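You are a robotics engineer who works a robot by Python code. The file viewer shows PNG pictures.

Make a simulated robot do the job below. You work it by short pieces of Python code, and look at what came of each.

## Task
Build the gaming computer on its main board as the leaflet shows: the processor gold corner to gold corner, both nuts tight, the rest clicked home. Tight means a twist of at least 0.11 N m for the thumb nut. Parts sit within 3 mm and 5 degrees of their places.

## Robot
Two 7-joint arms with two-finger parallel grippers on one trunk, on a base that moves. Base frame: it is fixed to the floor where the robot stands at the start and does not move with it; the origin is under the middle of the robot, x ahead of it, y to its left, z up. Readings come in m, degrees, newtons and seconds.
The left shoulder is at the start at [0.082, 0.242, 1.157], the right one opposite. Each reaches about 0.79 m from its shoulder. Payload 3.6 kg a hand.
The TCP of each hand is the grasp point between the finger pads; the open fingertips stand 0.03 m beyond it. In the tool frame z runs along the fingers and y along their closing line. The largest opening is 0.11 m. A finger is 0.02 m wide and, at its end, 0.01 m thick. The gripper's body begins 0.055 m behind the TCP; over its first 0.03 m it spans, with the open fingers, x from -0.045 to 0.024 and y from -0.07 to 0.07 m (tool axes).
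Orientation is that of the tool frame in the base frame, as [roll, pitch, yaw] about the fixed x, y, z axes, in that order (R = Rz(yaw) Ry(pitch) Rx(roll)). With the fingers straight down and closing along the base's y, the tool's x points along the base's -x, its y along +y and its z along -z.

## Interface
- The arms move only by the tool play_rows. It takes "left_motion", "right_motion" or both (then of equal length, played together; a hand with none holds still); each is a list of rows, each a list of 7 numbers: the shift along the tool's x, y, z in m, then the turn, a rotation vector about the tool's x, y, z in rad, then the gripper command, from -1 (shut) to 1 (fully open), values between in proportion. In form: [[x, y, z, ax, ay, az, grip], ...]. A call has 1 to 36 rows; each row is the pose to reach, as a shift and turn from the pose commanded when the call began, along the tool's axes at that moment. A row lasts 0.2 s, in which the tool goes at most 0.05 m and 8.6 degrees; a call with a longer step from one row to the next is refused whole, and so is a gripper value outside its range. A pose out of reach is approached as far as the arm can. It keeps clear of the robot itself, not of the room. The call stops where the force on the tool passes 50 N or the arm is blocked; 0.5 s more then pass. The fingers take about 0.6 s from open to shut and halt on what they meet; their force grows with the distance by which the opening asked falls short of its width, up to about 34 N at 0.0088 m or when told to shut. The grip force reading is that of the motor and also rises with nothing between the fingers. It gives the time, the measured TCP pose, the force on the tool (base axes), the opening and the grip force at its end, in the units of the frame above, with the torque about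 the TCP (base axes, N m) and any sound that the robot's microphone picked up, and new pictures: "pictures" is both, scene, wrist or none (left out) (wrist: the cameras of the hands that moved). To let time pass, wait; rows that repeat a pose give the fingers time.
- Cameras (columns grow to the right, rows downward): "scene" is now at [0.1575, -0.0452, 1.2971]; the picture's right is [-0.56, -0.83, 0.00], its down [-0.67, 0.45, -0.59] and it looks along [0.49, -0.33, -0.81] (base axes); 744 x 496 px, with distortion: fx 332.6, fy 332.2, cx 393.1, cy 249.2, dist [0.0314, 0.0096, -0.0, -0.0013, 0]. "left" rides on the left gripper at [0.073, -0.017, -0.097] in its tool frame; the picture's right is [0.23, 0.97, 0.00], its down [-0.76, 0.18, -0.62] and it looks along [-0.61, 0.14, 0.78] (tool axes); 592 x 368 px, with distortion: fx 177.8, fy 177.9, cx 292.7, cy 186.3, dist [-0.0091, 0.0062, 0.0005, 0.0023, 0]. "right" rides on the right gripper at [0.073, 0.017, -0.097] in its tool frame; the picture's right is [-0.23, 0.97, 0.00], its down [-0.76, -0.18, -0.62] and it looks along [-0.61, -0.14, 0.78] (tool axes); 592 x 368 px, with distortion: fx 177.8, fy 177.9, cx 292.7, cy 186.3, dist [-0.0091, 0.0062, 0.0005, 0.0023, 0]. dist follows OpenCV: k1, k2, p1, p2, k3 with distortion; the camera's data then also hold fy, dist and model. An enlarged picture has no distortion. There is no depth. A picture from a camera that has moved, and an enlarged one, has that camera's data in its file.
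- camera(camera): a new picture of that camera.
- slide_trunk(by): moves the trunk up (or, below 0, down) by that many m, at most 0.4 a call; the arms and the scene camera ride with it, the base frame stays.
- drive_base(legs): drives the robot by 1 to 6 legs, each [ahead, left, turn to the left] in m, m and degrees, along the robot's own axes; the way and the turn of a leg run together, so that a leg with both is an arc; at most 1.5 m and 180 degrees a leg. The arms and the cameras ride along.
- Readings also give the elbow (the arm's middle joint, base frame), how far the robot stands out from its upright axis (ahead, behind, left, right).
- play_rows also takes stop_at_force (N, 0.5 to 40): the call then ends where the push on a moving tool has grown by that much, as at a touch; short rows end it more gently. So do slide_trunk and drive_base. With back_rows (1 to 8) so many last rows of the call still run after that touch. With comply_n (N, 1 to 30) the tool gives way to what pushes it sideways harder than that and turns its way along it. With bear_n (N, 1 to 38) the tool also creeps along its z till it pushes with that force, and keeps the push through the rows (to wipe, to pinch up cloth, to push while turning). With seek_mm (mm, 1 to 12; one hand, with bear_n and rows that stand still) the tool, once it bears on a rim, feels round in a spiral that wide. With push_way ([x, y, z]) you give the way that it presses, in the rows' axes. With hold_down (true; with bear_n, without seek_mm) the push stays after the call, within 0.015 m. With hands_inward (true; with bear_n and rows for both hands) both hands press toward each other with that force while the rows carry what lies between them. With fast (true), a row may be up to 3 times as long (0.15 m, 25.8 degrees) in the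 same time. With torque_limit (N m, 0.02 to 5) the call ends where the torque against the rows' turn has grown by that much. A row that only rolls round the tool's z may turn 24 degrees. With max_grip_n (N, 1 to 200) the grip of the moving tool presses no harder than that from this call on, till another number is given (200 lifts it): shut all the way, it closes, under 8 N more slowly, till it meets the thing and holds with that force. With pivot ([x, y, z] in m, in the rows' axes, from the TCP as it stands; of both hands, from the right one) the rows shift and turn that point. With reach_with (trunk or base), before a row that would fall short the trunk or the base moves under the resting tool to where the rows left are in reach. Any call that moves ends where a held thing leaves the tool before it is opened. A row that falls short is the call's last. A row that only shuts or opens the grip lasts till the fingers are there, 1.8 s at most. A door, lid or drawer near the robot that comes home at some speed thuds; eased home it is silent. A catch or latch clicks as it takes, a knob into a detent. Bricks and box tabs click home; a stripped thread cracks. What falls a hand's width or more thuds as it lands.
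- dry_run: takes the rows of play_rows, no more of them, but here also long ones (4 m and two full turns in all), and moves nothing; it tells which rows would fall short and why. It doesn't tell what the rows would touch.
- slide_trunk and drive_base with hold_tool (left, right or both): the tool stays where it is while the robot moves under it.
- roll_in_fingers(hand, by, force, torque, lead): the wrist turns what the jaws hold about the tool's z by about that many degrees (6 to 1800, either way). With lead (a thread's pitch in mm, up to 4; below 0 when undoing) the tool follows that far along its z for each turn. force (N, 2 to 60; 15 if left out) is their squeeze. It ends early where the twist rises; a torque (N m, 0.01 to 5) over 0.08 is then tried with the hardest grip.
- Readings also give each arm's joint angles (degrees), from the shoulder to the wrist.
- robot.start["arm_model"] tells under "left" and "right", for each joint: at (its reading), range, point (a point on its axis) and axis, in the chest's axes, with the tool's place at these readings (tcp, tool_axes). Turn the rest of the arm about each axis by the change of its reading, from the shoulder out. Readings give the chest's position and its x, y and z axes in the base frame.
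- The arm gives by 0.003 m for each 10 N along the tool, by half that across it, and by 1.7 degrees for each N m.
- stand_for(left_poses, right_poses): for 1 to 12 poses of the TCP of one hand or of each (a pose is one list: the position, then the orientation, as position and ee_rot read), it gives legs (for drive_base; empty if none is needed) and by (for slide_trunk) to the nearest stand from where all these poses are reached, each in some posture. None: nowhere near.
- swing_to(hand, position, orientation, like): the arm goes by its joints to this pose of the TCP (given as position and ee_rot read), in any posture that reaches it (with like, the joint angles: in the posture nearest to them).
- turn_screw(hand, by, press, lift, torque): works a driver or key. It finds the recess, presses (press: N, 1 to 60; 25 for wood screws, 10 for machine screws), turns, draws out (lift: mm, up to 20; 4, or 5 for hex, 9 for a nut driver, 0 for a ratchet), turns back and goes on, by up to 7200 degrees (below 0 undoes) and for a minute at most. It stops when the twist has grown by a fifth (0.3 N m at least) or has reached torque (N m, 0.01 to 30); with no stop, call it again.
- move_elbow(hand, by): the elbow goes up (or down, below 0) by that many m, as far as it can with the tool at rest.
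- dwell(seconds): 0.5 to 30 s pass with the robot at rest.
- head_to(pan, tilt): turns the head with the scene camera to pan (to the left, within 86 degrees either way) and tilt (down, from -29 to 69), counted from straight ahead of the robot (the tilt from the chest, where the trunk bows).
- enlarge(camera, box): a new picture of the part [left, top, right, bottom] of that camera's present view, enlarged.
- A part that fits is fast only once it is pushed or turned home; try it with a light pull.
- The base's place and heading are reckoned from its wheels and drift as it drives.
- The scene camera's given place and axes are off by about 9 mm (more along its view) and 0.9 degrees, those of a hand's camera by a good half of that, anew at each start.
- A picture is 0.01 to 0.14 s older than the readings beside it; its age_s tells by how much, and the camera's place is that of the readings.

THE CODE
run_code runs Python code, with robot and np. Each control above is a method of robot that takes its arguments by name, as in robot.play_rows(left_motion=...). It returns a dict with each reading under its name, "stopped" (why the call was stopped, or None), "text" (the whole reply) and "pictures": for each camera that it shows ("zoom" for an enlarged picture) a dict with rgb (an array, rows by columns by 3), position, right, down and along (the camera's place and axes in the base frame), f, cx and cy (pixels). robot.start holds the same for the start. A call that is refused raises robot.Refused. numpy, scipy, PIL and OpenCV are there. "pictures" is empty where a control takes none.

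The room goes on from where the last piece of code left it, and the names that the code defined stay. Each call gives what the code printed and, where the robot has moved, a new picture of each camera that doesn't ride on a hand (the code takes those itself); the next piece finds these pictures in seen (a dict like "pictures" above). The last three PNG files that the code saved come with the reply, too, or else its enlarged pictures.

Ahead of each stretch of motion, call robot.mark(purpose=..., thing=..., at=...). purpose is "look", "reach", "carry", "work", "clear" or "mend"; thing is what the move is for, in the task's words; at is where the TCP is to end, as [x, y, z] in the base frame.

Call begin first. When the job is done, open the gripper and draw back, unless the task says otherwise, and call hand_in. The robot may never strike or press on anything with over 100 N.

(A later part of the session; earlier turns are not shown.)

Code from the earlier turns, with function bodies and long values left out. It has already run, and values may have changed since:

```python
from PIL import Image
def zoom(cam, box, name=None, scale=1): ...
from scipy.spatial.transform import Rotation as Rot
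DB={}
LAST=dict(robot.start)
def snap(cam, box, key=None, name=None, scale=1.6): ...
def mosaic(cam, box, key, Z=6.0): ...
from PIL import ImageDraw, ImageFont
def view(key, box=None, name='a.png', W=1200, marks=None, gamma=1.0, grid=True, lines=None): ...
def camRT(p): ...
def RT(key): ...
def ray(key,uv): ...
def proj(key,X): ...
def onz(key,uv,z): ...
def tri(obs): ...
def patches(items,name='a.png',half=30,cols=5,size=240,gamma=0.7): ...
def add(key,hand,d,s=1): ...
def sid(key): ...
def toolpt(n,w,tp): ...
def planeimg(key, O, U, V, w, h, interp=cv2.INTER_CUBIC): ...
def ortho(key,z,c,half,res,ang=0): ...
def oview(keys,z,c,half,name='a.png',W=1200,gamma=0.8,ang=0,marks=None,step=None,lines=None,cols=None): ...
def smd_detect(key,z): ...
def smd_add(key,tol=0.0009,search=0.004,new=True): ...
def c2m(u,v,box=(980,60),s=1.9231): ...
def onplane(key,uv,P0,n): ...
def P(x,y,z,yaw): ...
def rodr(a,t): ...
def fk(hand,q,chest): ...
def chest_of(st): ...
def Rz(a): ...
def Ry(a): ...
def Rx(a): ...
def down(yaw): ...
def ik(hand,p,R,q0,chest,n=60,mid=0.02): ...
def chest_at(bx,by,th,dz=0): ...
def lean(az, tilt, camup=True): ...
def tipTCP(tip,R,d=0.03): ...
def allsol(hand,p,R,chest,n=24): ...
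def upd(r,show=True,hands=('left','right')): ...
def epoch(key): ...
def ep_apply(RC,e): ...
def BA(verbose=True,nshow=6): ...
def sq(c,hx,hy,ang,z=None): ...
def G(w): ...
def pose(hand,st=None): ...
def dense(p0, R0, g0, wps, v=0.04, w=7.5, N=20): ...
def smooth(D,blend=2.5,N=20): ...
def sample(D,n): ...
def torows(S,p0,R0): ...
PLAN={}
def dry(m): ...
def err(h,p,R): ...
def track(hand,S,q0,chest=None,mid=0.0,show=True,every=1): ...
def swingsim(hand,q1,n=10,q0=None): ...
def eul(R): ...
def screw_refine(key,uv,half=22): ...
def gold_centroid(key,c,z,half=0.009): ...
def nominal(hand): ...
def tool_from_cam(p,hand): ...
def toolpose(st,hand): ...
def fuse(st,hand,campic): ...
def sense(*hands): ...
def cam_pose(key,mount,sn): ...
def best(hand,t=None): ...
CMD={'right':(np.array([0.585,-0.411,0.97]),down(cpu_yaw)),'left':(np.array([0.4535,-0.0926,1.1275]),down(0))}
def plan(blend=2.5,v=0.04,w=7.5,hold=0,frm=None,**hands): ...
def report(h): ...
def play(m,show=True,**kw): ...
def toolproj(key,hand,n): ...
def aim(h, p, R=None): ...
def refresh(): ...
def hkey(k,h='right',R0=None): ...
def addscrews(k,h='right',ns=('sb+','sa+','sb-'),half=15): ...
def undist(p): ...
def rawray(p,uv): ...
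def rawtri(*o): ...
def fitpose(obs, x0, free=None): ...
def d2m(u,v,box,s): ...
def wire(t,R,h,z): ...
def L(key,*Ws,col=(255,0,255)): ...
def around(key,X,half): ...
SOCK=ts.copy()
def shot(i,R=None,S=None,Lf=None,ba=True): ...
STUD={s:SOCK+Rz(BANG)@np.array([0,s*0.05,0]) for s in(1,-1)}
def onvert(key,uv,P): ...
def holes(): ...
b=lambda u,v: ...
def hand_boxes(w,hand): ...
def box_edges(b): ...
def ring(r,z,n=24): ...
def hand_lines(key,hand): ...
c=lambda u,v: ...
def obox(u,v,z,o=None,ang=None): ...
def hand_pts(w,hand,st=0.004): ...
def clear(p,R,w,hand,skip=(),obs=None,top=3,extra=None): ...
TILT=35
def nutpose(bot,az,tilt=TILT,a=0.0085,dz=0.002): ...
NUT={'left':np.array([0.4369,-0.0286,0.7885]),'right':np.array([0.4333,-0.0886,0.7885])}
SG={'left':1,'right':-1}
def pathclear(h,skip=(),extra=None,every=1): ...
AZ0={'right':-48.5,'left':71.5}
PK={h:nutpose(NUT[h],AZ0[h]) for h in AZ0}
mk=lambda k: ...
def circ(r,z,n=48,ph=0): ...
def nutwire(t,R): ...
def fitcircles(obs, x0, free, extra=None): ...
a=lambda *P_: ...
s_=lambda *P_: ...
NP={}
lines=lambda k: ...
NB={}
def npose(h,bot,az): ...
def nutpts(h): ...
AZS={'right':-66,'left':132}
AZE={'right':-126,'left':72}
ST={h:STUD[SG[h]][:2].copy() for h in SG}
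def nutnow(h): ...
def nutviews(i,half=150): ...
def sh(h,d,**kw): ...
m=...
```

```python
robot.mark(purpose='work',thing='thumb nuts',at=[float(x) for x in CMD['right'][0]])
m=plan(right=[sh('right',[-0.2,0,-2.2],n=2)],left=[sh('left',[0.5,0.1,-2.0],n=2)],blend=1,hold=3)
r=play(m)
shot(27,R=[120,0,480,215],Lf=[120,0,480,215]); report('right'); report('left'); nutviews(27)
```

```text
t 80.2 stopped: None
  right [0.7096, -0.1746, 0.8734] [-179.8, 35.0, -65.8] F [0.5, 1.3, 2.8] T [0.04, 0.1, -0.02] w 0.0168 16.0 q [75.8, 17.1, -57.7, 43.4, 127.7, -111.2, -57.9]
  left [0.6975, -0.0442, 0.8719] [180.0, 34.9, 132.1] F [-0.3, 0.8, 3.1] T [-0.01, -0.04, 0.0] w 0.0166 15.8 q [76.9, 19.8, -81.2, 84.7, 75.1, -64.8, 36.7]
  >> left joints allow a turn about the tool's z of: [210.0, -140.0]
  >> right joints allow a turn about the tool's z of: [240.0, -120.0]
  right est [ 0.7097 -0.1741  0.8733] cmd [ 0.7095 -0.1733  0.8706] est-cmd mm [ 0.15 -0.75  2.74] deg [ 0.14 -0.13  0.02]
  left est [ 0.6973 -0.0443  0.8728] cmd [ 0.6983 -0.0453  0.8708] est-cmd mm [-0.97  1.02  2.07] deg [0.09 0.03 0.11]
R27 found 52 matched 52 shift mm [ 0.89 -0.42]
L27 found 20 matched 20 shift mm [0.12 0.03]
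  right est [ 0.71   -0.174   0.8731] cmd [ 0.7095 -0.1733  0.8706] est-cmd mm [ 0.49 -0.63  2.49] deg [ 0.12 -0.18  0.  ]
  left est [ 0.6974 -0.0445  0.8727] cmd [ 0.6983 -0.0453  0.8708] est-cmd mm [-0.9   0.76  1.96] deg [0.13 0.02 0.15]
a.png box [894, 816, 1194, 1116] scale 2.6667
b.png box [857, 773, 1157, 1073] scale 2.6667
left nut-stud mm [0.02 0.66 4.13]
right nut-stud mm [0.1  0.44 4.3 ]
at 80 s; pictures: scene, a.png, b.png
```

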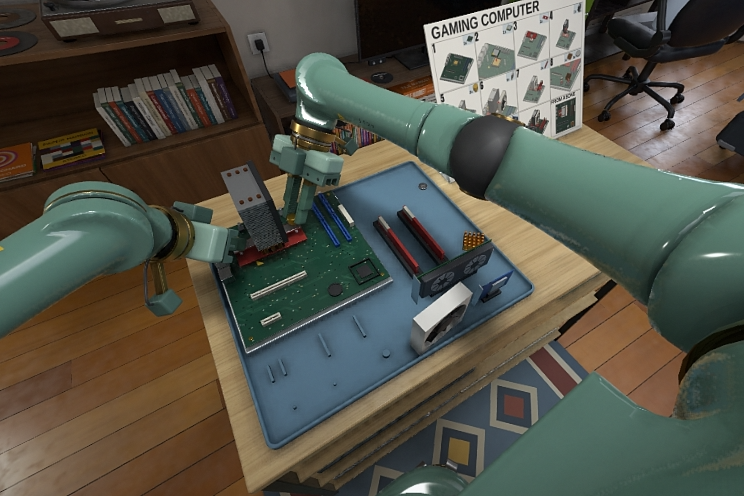

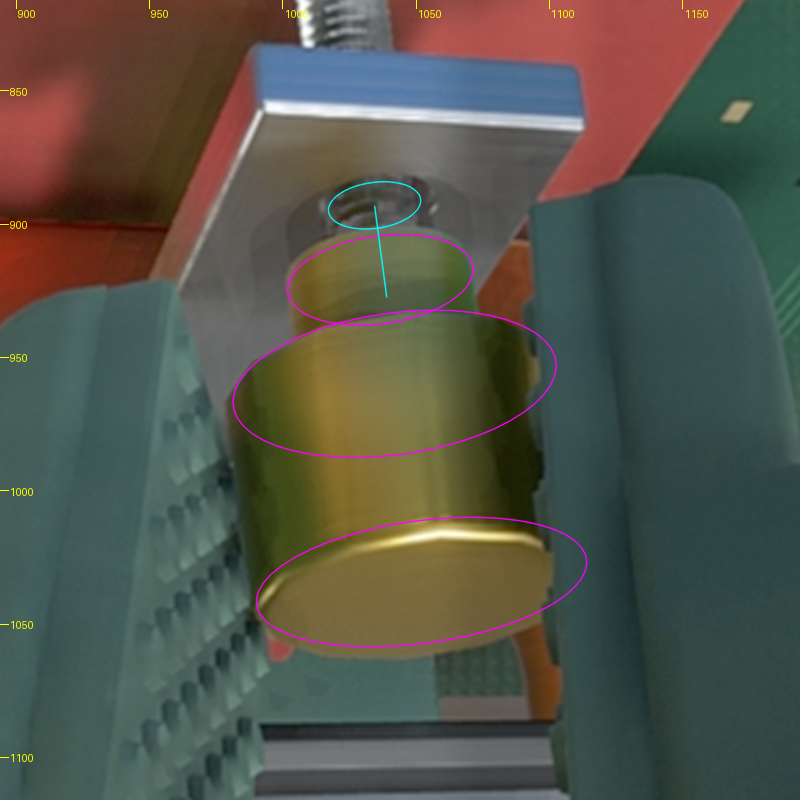

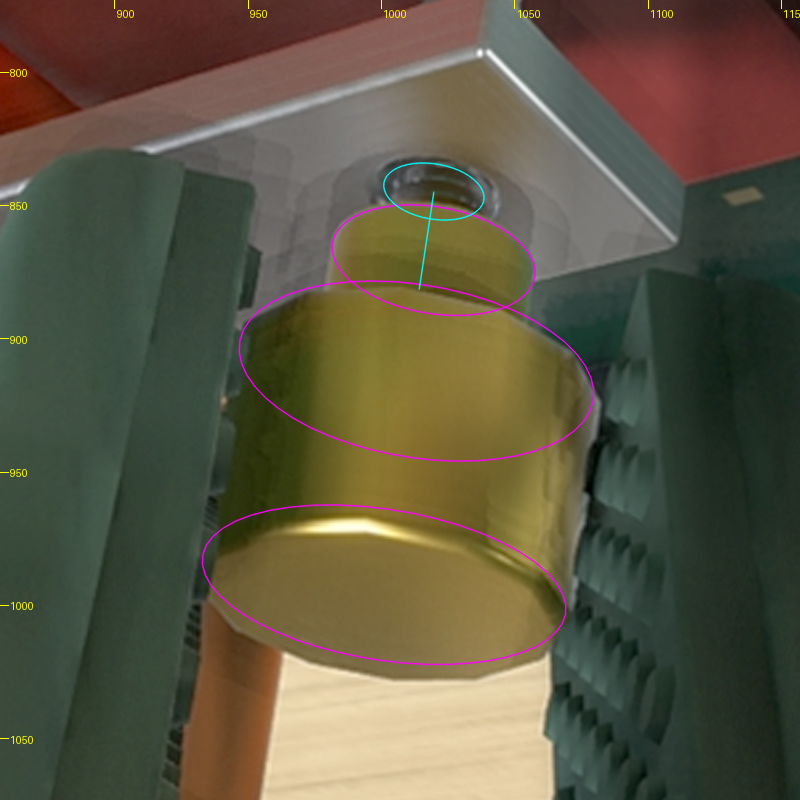

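```python
for h in SG:
    pe,Re=best(h); off=np.r_[(pe+Re@NB[h])[:2]-ST[h],0]; d=Re.T@off; d[1]=0; NB[h]=NB[h]-d
CB={h:CMD[h][0]+CMD[h][1]@NB[h] for h in SG}; print({h:np.round((CB[h]-np.r_[ST[h],0.8363])*1e3,2) for h in SG})
AZ=dict(AZS)
def ease(n):
    v=np.minimum(np.minimum(np.arange(n)+1,n-np.arange(n))*0.55,1.0); return np.cumsum(v)/v.sum()
def arc(h,az0,az1,b0,b1,g,n):
    out=[]
    for t in ease(n):
        w=npose(h,b0+(b1-b0)*t,az0+(az1-az0)*t); out.append(np.r_[w['p'],Rot.from_matrix(w['R']).as_quat(),g])
    return out
def rowsof(**S):
    m={}
    for h,s in S.items(): PLAN[h]=np.array(s); m[h+'_motion']=torows(PLAN[h],*CMD[h])
    return m
def twist(h,r=None):
    r=r or LAST; pe,Re=best(h); F=np.array(r[h+'_contact_force']); T=np.array(r[h+'_wrist_torque'])
    return float((T+np.cross(-Re@NB[h],F))[2])
S={}
for h in SG:
    b1=CB[h]+[0,0,-0.0003]; S[h]=arc(h,AZS[h],AZE[h],CB[h],b1,-1,10); S[h]+=S[h][-1:]*2; CB[h]=b1
m=rowsof(**S); dry(m)
r=play(m,torque_limit=0.25); AZ=dict(AZE)
print('twist',{h:round(twist(h),3) for h in SG})
shot(28,R=[120,0,480,215],S=[195,160,400,360],Lf=[120,0,480,215]); report('right'); report('left'); nutviews(28)
```

```text
{'left': array([ 1.22, -0.55,  2.2 ]), 'right': array([-0.35,  0.67,  1.8 ])}
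rows 12 | every row is in reach
t 82.7 stopped: None
  left [0.7135, -0.0398, 0.872] [179.9, 35.2, 71.7] F [-0.2, 0.6, 6.4] T [-0.13, 0.13, -0.03] w 0.0166 16.3 q [80.0, 1.9, -67.6, 35.0, 124.7, -94.7, -54.2]
  right [0.6895, -0.1729, 0.8729] [-179.6, 35.3, -126.1] F [-0.6, -0.5, 4.9] T [0.09, -0.08, -0.01] w 0.0168 16.2 q [62.4, 37.2, -59.9, 92.7, 85.8, -71.5, 10.9]
  >> left joints allow a turn about the tool's z of: [120.0, -240.0]
  >> right joints allow a turn about the tool's z of: [160.0, -180.0]
  left est [ 0.7137 -0.0405  0.8725] cmd [ 0.7149 -0.0418  0.8705] est-cmd mm [-1.17  1.31  2.04] deg [-0.19 -0.11 -0.21]
  right est [ 0.6909 -0.1725  0.8727] cmd [ 0.6912 -0.1714  0.8703] est-cmd mm [-0.37 -1.09  2.46] deg [ 0.12 -0.52 -0.24]
twist {'left': -0.024, 'right': -0.013}
R28 found 52 matched 49 shift mm [0.32 0.71]
S28 found 72 matched 71 shift mm [0.26 0.07]
L28 found 30 matched 25 shift mm [-0.15 -1.05]
  right est [ 0.6912 -0.1719  0.8726] cmd [ 0.6912 -0.1714  0.8703] est-cmd mm [-0.   -0.52  2.35] deg [ 0.2  -0.51 -0.18]
  left est [ 0.714  -0.0408  0.8728] cmd [ 0.7149 -0.0418  0.8705] est-cmd mm [-0.96  0.94  2.33] deg [-0.2  -0.11 -0.16]
a.png box [891, 819, 1191, 1119] scale 2.6667
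b.png box [859, 774, 1159, 1074] scale 2.6667
c.png box [160, 174, 660, 674] scale 2.0000
left nut-stud mm [0.27 0.29 4.28]
right nut-stud mm [-0.02  0.23  4.  ]
at 83 s; pictures: scene, a.png, b.png, c.png
```

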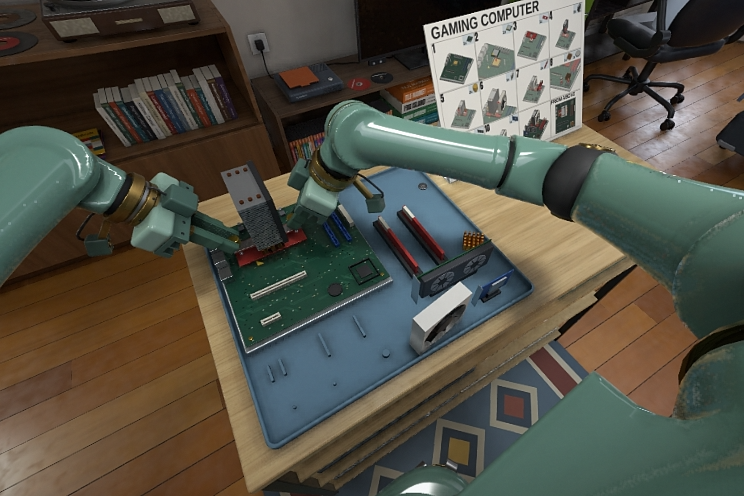

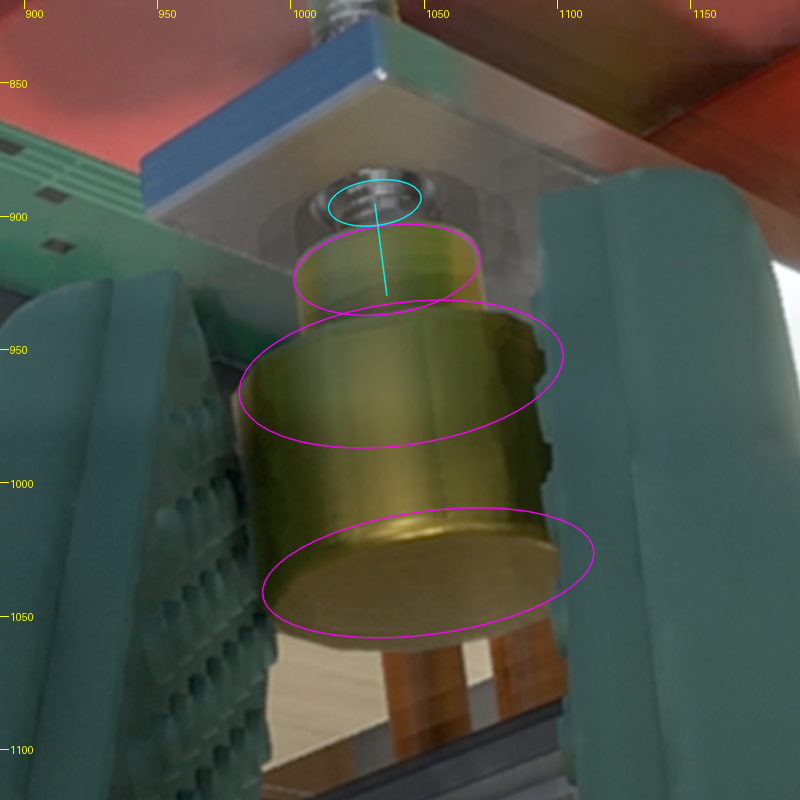

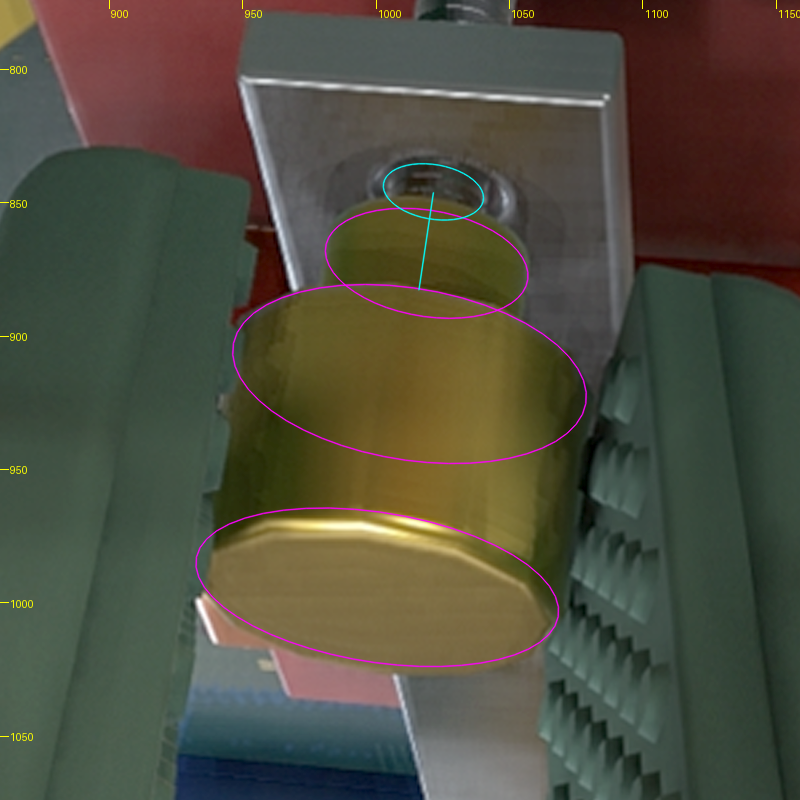

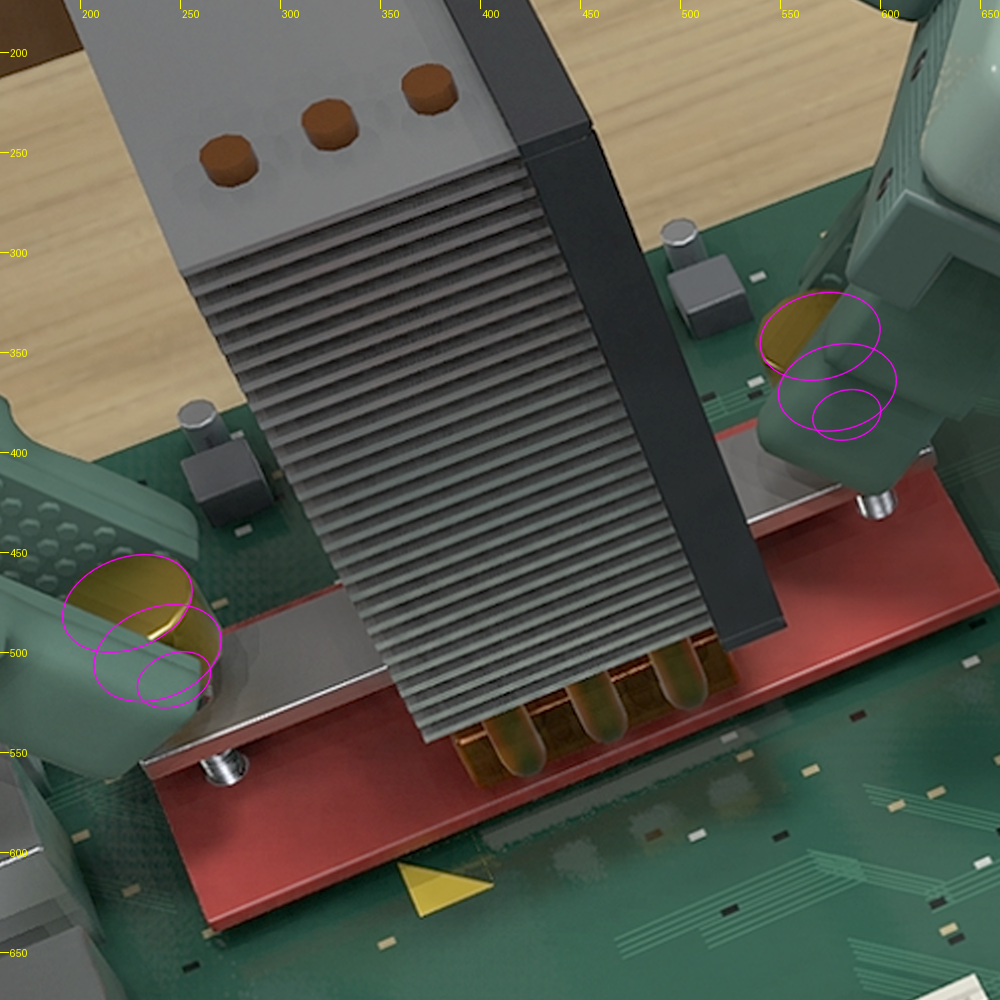

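```python
S={}
for h in SG:
    b1=CB[h]+[0,0,0.0039]; S[h]=arc(h,AZ[h],AZ[h],CB[h],b1,-1,2); S[h]+=S[h][-1:]*3; CB[h]=b1
r=play(rowsof(**S))
shot(29,R=[120,0,480,215],Lf=[120,0,480,215]); report('right'); report('left'); nutviews(29)
```

```text
t 83.8 stopped: None
  left [0.7135, -0.04, 0.8722] [180.0, 34.8, 71.9] F [-2.1, 0.7, -4.0] T [0.03, 0.05, -0.04] w 0.0166 16.2 q [80.0, 2.2, -67.8, 36.0, 124.4, -94.8, -53.4]
  right [0.6896, -0.1729, 0.873] [-179.7, 35.3, -126.1] F [0.1, 2.6, -0.7] T [0.09, -0.05, 0.03] w 0.0168 16.6 q [62.6, 37.3, -60.0, 93.0, 85.9, -71.8, 11.3]
  >> left joints allow a turn about the tool's z of: [120.0, -230.0]
  >> right joints allow a turn about the tool's z of: [160.0, -180.0]
  left est [ 0.7138 -0.0406  0.8719] cmd [ 0.7149 -0.0418  0.8744] est-cmd mm [-1.12  1.18 -2.43] deg [ 0.11 -0.05 -0.13]
  right est [ 0.6905 -0.1722  0.8725] cmd [ 0.6912 -0.1714  0.8742] est-cmd mm [-0.76 -0.77 -1.66] deg [ 0.09 -0.34 -0.16]
R29 found 52 matched 49 shift mm [0.91 0.43]
L29 found 26 matched 24 shift mm [-0.89 -1.55]
  right est [ 0.6913 -0.172   0.8727] cmd [ 0.6912 -0.1714  0.8742] est-cmd mm [ 0.01 -0.55 -1.5 ] deg [ 0.06 -0.33 -0.13]
  left est [ 0.7139 -0.0409  0.8728] cmd [ 0.7149 -0.0418  0.8744] est-cmd mm [-1.    0.85 -1.6 ] deg [ 0.13 -0.08 -0.15]
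a.png box [891, 820, 1191, 1120] scale 2.6667
b.png box [859, 776, 1159, 1076] scale 2.6667
left nut-stud mm [0.22 0.38 4.16]
right nut-stud mm [-0.12  0.13  3.98]
at 84 s; pictures: scene, a.png, b.png
```

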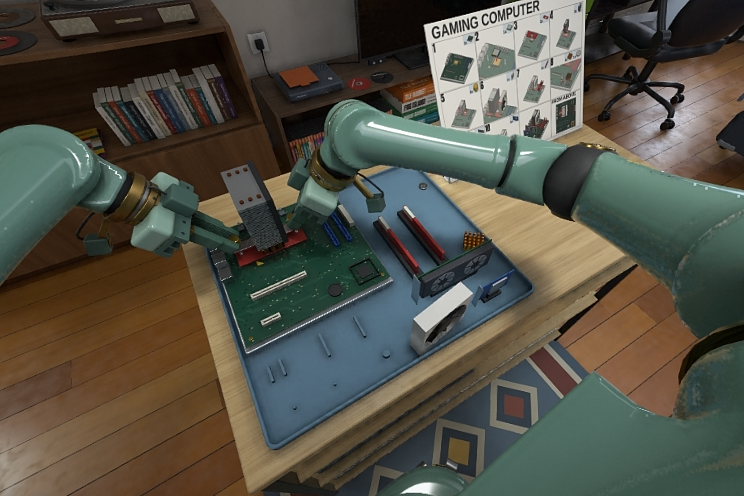

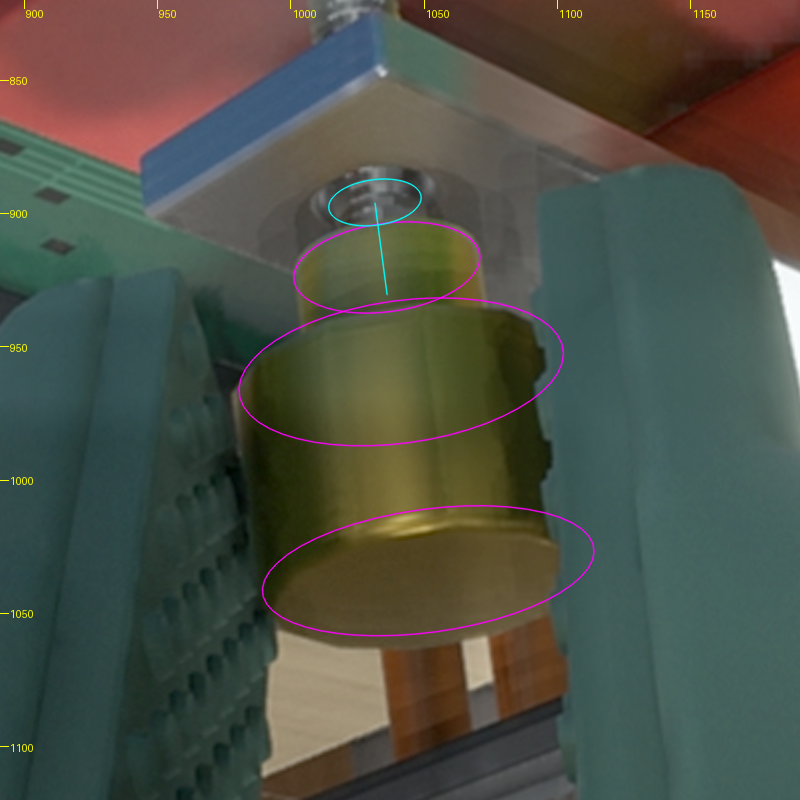

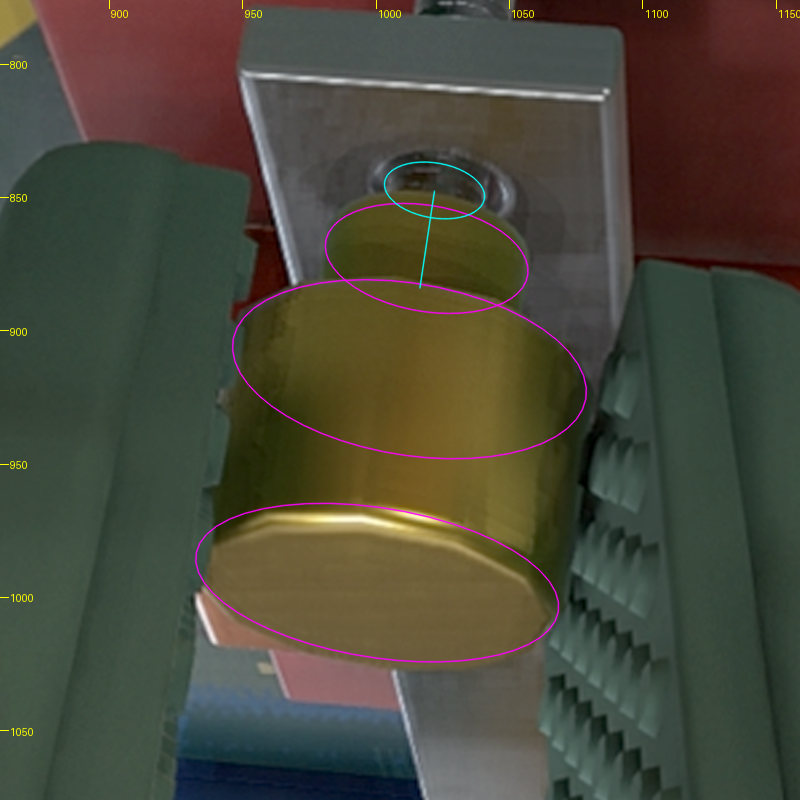

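```python
S={}
for h,d in(('right',[0,0,0.0016]),('left',[-0.0003,0.0002,-0.0016])):
    b1=CB[h]+d; S[h]=arc(h,AZ[h],AZ[h],CB[h],b1,-1,1); S[h]+=S[h][-1:]*3; CB[h]=b1
r=play(rowsof(**S))
shot(30,R=[120,0,480,215]); report('right'); nutviews(30)
```

```text
t 84.7 stopped: None
  right [0.6897, -0.1728, 0.8731] [-179.7, 34.9, -126.0] F [0.6, 2.6, -3.9] T [0.08, 0.01, 0.0] w 0.0168 16.0 q [62.7, 37.2, -60.1, 92.9, 86.0, -72.1, 11.4]
  left [0.7136, -0.04, 0.8721] [180.0, 34.8, 71.9] F [-3.7, 0.7, -2.0] T [0.03, 0.03, -0.05] w 0.0166 16.8 q [80.0, 2.1, -67.7, 35.8, 124.4, -94.9, -53.5]
  >> left joints allow a turn about the tool's z of: [120.0, -240.0]
  >> right joints allow a turn about the tool's z of: [160.0, -180.0]
  right est [ 0.6907 -0.1724  0.8732] cmd [ 0.6912 -0.1714  0.8758] est-cmd mm [-0.55 -0.99 -2.57] deg [-0.21 -0.16 -0.16]
  left est [ 0.7139 -0.0406  0.8719] cmd [ 0.7146 -0.0416  0.8728] est-cmd mm [-0.73  0.99 -0.85] deg [ 0.1  -0.03 -0.16]
R30 found 52 matched 49 shift mm [0.41 0.05]
  right est [ 0.6913 -0.172   0.8728] cmd [ 0.6912 -0.1714  0.8758] est-cmd mm [ 0.02 -0.53 -3.  ] deg [-0.16 -0.19 -0.13]
a.png box [891, 820, 1191, 1120] scale 2.6667
left nut-stud mm [0.16 0.71 3.32]
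right nut-stud mm [-0.19  0.03  4.  ]
at 85 s; pictures: scene, a.png
```

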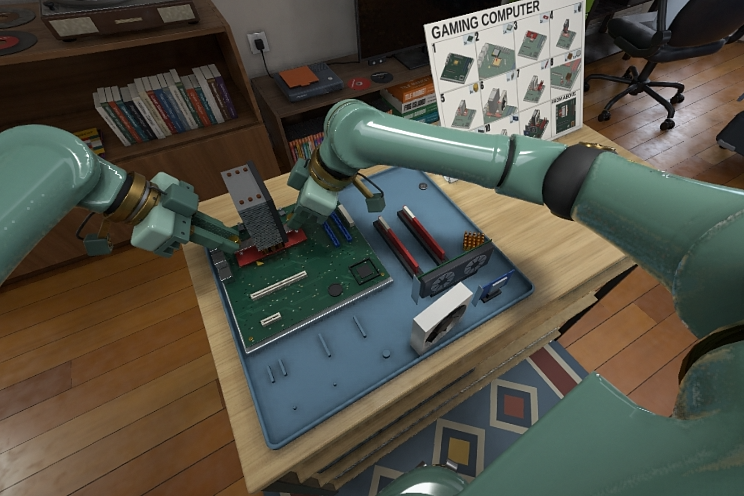

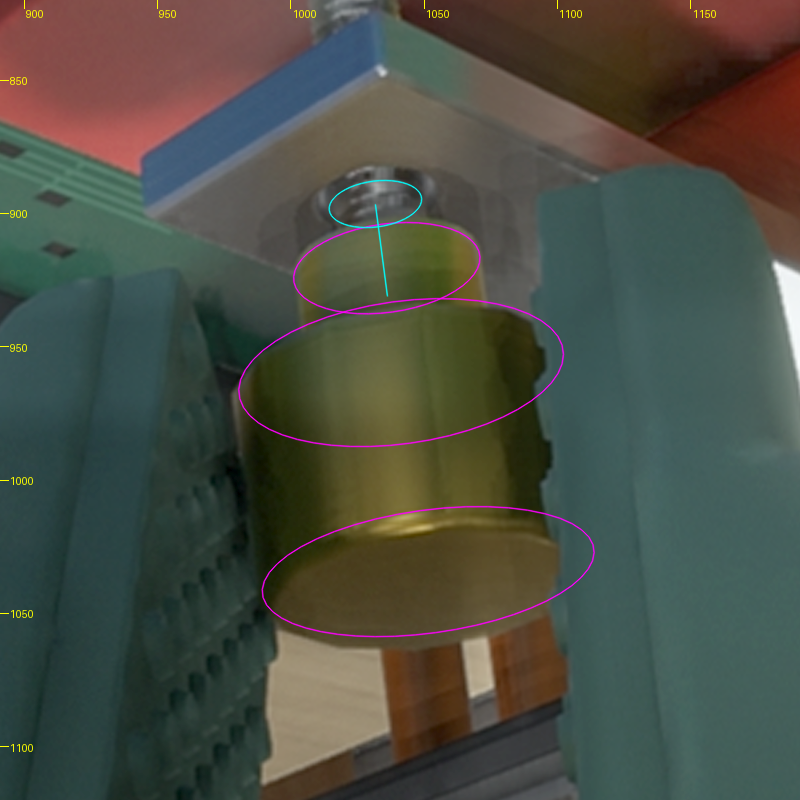

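```python
OFF={'left':np.array([0.0005,-0.0004]),'right':np.array([-0.0003,0.0007])}
GAP={'left':0.004,'right':0.004}; TURN={'left':60,'right':60}
GO=G(0.0235)
def bot(h,gap=None): return np.r_[ST[h]+OFF[h],0.8363+(GAP[h] if gap is None else gap)]
def one(h,az,b,g):
    w=npose(h,b,az); return np.r_[w['p'],Rot.from_matrix(w['R']).as_quat(),g]
def cycle(hs,lead=0.0008,grip=11,tl=0.16,n=8,relax=False):
    S={}
    for h in hs:
        b0=bot(h); b1=bot(h,GAP[h]-lead/6)
        s=[one(h,AZ[h],b0,-1)] if relax else []
        bb=b0 if relax else CB[h]
        s+=[one(h,AZ[h],bb,GO)]+arc(h,AZ[h],AZS[h],bb,b0,GO,8)+[one(h,AZS[h],b0,-1)]+arc(h,AZS[h],AZE[h],b0,b1,-1,n)
        S[h]=s; CB[h]=b1; GAP[h]-=lead/6; AZ[h]=AZE[h]; TURN[h]+=60
    r=play(rowsof(**S),show=False,torque_limit=tl,max_grip_n=grip)
    print('t',r['time_s'],r['stopped'],*[(h,TURN[h],r[h+'_contact_force'],'tw %.3f'%twist(h),r[h+'_gripper_width'],r[h+'_grip_force']) for h in hs],[l for l in r['text'].split('\n') if 'heard' in l])
    return r
def ease(n):
    v=np.ones(n); v[0]=v[-1]=0.55 if n>2 else 1; return np.cumsum(v)/v.sum()
for i in range(3):
    r=cycle(['left','right'],relax=(i==0))
    if r['stopped']: break
shot(31,R=[120,0,480,215],S=[195,160,400,360],Lf=[120,0,480,215]); report('right'); report('left'); nutviews(31)
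```

```text
t 90.4 None ('left', 120, [4.4, 3.1, 1.1], 'tw -0.015', 0.017, 9.9) ('right', 120, [-1.3, 1.5, 2.6], 'tw -0.036', 0.0168, 9.9) []
t 96.0 None ('left', 180, [2.7, 2.8, -0.1], 'tw 0.042', 0.017, 9.4) ('right', 180, [-5.0, -2.8, 0.5], 'tw 0.007', 0.0169, 9.3) []
t 101.4 None ('left', 240, [6.3, 0.5, -0.2], 'tw 0.010', 0.0171, 9.8) ('right', 240, [-3.3, -0.8, 2.3], 'tw 0.020', 0.0168, 10.0) []
R31 found 52 matched 49 shift mm [0.77 0.66]
S31 found 72 matched 71 shift mm [0.3  0.08]
L31 found 26 matched 24 shift mm [-0.5 -0.3]
  right est [ 0.691  -0.1724  0.873 ] cmd [ 0.6913 -0.1714  0.8724] est-cmd mm [-0.3  -1.02  0.58] deg [ 0.11 -0.46 -0.07]
  left est [ 0.7138 -0.0404  0.8711] cmd [ 0.7142 -0.0416  0.8722] est-cmd mm [-0.43  1.23 -1.05] deg [-0.16 -0.05  0.36]
a.png box [892, 819, 1192, 1119] scale 2.6667
b.png box [858, 788, 1158, 1088] scale 2.6667
c.png box [160, 174, 660, 674] scale 2.0000
left nut-stud mm [0.21 0.71 2.59]
right nut-stud mm [-0.32 -0.27  4.29]
at 101 s; pictures: scene, a.png, b.png, c.png
```

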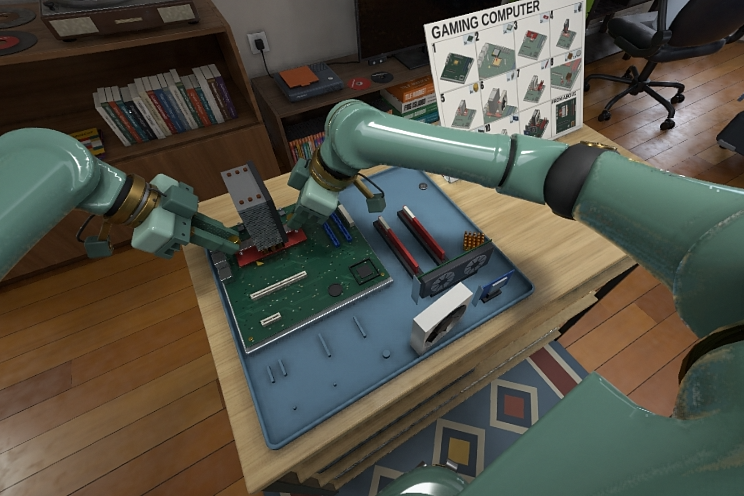

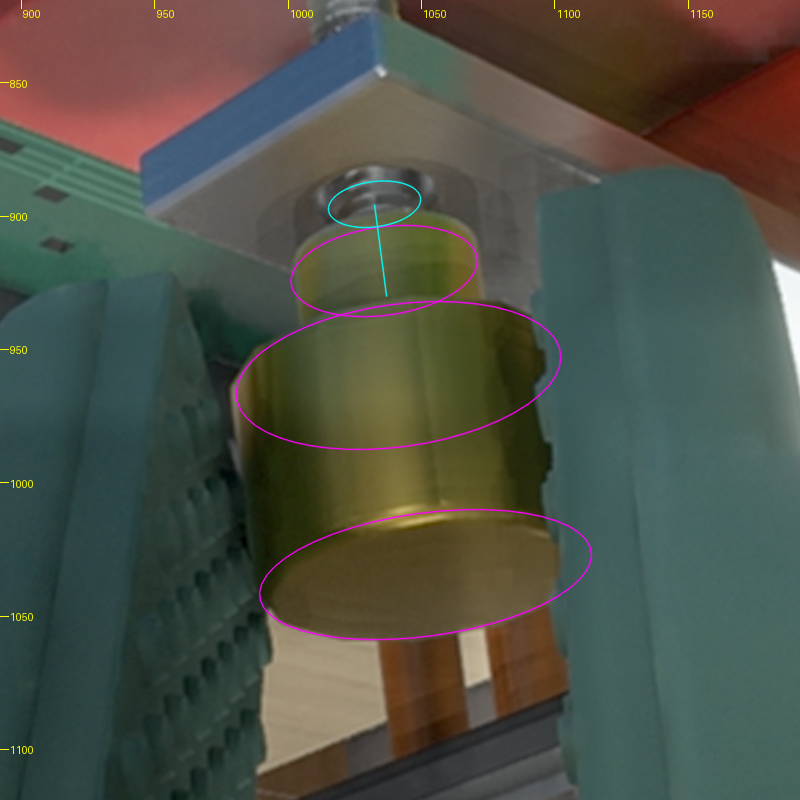

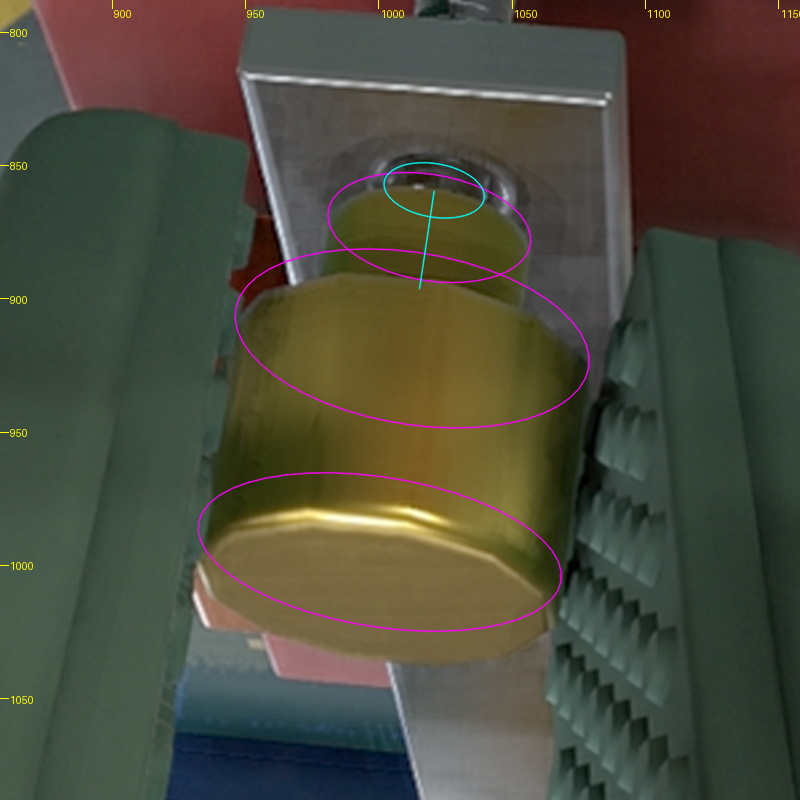

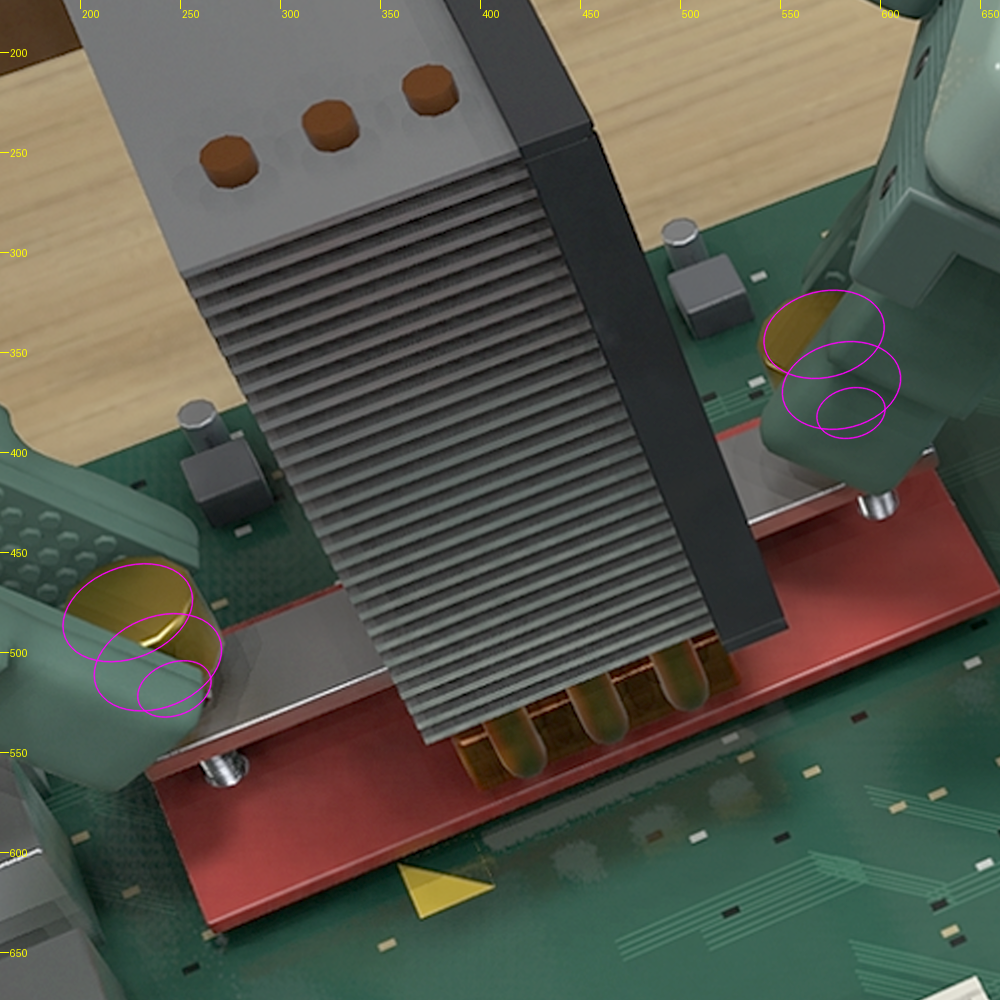

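```python
def nutstrip(key,h,rad=0.0086):
    R,C=RT(key); c=np.r_[ST[h],0]; d=C-c; d[2]=0; d/=np.linalg.norm(d); t=np.cross([0,0,1],d); res=0.00005
    O=c+d*rad-t*0.007+[0,0,0.864]
    return planeimg(key,O,t*res,np.array([0,0,-res]),280,600)
def strips(items,name='a.png'):
    ims=[]
    for k,h in items:
        o=(255*(nutstrip(k,h)/255.)**0.7).astype(np.uint8); I=Image.fromarray(o); d=ImageDraw.Draw(I)
        for z in range(835,864): Y=(864-z)*20; d.line([0,Y,10,Y],fill=(255,0,255)); d.text((12,Y-5),str(z),fill=(255,0,255))
        d.text((100,2),k,fill=(255,255,255)); ims.append(np.array(I))
    Image.fromarray(np.hstack(ims)).save(name)
OFF['left']=np.array([0.0008,-0.0002]); OFF['right']=np.array([-0.0005,0.0007])
for i in range(6):
    r=cycle(['left','right'])
    if r['stopped']: break
shot(32,R=[120,0,480,215],Lf=[120,0,480,215]); report('right'); report('left')
strips([('R27','right'),('R30','right'),('R31','right'),('R32','right')],'a.png'); strips([('L27','left'),('L29','left'),('L31','left'),('L32','left')],'b.png')
```

```text
t 107.3 None ('left', 300, [0.5, 4.1, -0.1], 'tw -0.026', 0.017, 8.6) ('right', 300, [-2.1, -1.4, 0.2], 'tw 0.015', 0.017, 9.4) []
t 112.9 None ('left', 360, [1.8, 4.2, 2.9], 'tw 0.033', 0.017, 9.3) ('right', 360, [-0.2, -1.1, 2.1], 'tw -0.021', 0.0169, 9.5) []
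t 118.3 None ('left', 420, [0.2, 0.9, 0.5], 'tw 0.002', 0.017, 9.5) ('right', 420, [3.4, 0.9, -0.5], 'tw 0.020', 0.017, 8.8) []
t 123.1 None ('left', 480, [-0.3, 0.3, 0.3], 'tw 0.026', 0.017, 9.4) ('right', 480, [1.7, 2.7, 0.6], 'tw 0.025', 0.017, 9.3) []
t 127.9 None ('left', 540, [2.9, 2.1, 0.7], 'tw 0.044', 0.017, 9.1) ('right', 540, [1.3, 2.2, 1.7], 'tw 0.045', 0.017, 9.2) []
t 133.0 None ('left', 600, [-2.6, 0.6, 4.0], 'tw -0.015', 0.017, 8.8) ('right', 600, [-1.6, 0.1, -0.1], 'tw -0.005', 0.0167, 10.3) []
R32 found 52 matched 49 shift mm [0.97 0.57]
L32 found 25 matched 23 shift mm [0.86 1.2 ]
  right est [ 0.6906 -0.1729  0.8717] cmd [ 0.6911 -0.1714  0.8716] est-cmd mm [-0.52 -1.54  0.16] deg [ 0.22 -0.15 -0.37]
  left est [ 0.7141 -0.0407  0.8711] cmd [ 0.7145 -0.0414  0.8714] est-cmd mm [-0.36  0.69 -0.26] deg [ 0.03  0.3  -0.44]
at 133 s; pictures: scene, a.png, b.png
```

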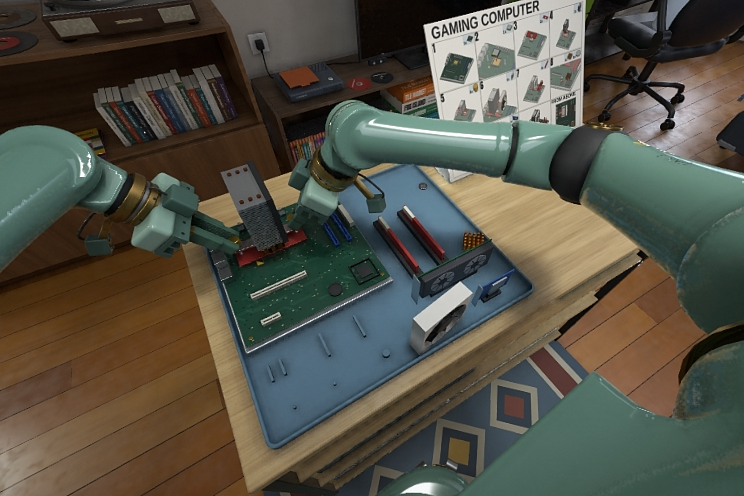

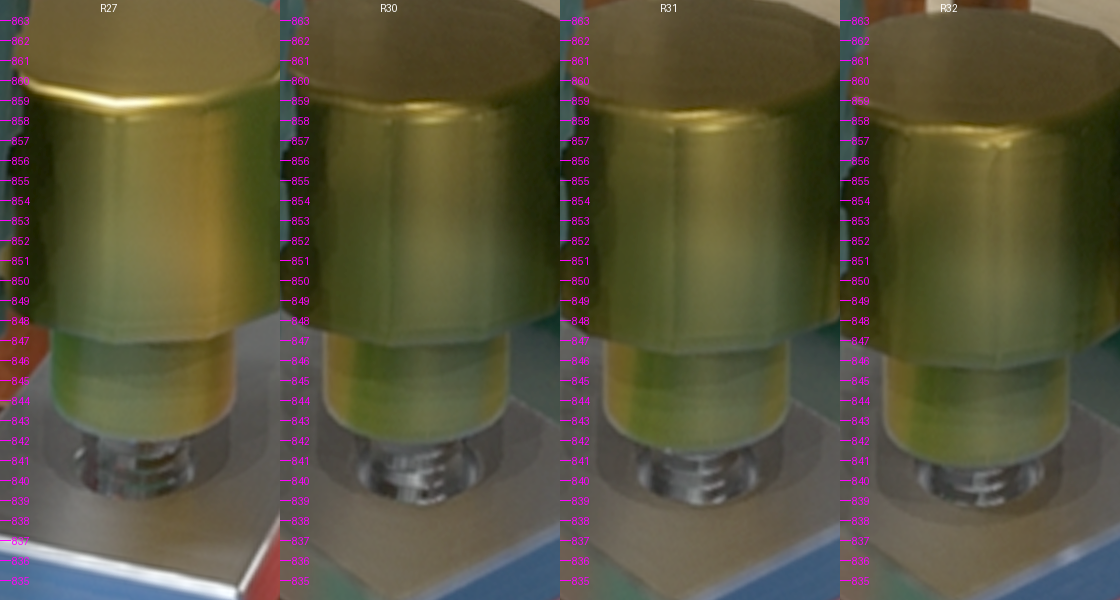

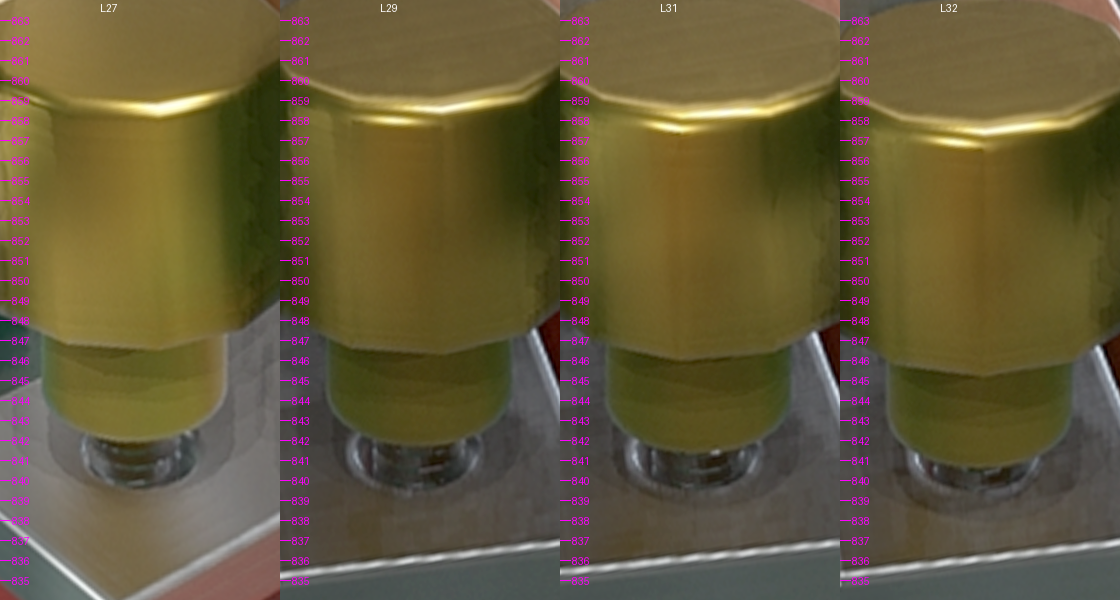

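```python
robot.mark(purpose='work',thing='thumb nuts',at=[float(x) for x in CMD['right'][0]])
for i in range(8):
    r=cycle(['left','right'])
    if r['stopped'] or max(abs(twist(h)) for h in ('left','right'))>0.08: break
print(GAP)
shot(33,R=[120,0,480,215],Lf=[120,0,480,215]); strips([('R32','right'),('R33','right'),('L32','left'),('L33','left')])
```

```text
t 138.8 None ('left', 660, [-1.7, 2.0, 2.2], 'tw 0.048', 0.0167, 8.9) ('right', 660, [-2.1, 1.3, -0.4], 'tw -0.005', 0.0166, 9.2) []
t 144.0 None ('left', 720, [0.3, 1.1, 0.2], 'tw 0.021', 0.0171, 9.3) ('right', 720, [-2.5, 0.8, -0.1], 'tw 0.004', 0.017, 9.3) []
t 149.3 None ('left', 780, [-0.9, 2.0, 1.0], 'tw -0.015', 0.0173, 9.7) ('right', 780, [2.7, 1.8, 0.4], 'tw 0.020', 0.017, 9.8) []
t 154.3 None ('left', 840, [-0.3, 0.4, 2.3], 'tw 0.037', 0.0168, 10.3) ('right', 840, [2.6, 0.4, 0.3], 'tw 0.044', 0.017, 9.8) []
t 159.5 None ('left', 900, [2.9, 0.5, -0.2], 'tw -0.024', 0.017, 9.3) ('right', 900, [-1.1, 1.5, -0.7], 'tw 0.017', 0.017, 9.2) []
t 164.6 None ('left', 960, [0.8, 1.3, 3.0], 'tw 0.024', 0.017, 9.1) ('right', 960, [0.4, -0.7, 3.3], 'tw -0.026', 0.017, 9.9) []
t 169.8 None ('left', 1020, [-1.9, 2.7, 0.1], 'tw 0.025', 0.017, 9.0) ('right', 1020, [-2.7, -1.7, 0.1], 'tw 0.009', 0.0171, 9.6) []
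t 175.2 None ('left', 1080, [4.4, 0.9, 2.1], 'tw -0.037', 0.017, 8.9) ('right', 1080, [0.0, 0.0, 0.1], 'tw 0.030', 0.0167, 9.2) []
{'left': 0.0017333333333333324, 'right': 0.0017333333333333324}
R33 found 52 matched 49 shift mm [ 0.22 -0.88]
L33 found 26 matched 23 shift mm [1.04 0.86]
at 175 s; pictures: scene, a.png
```

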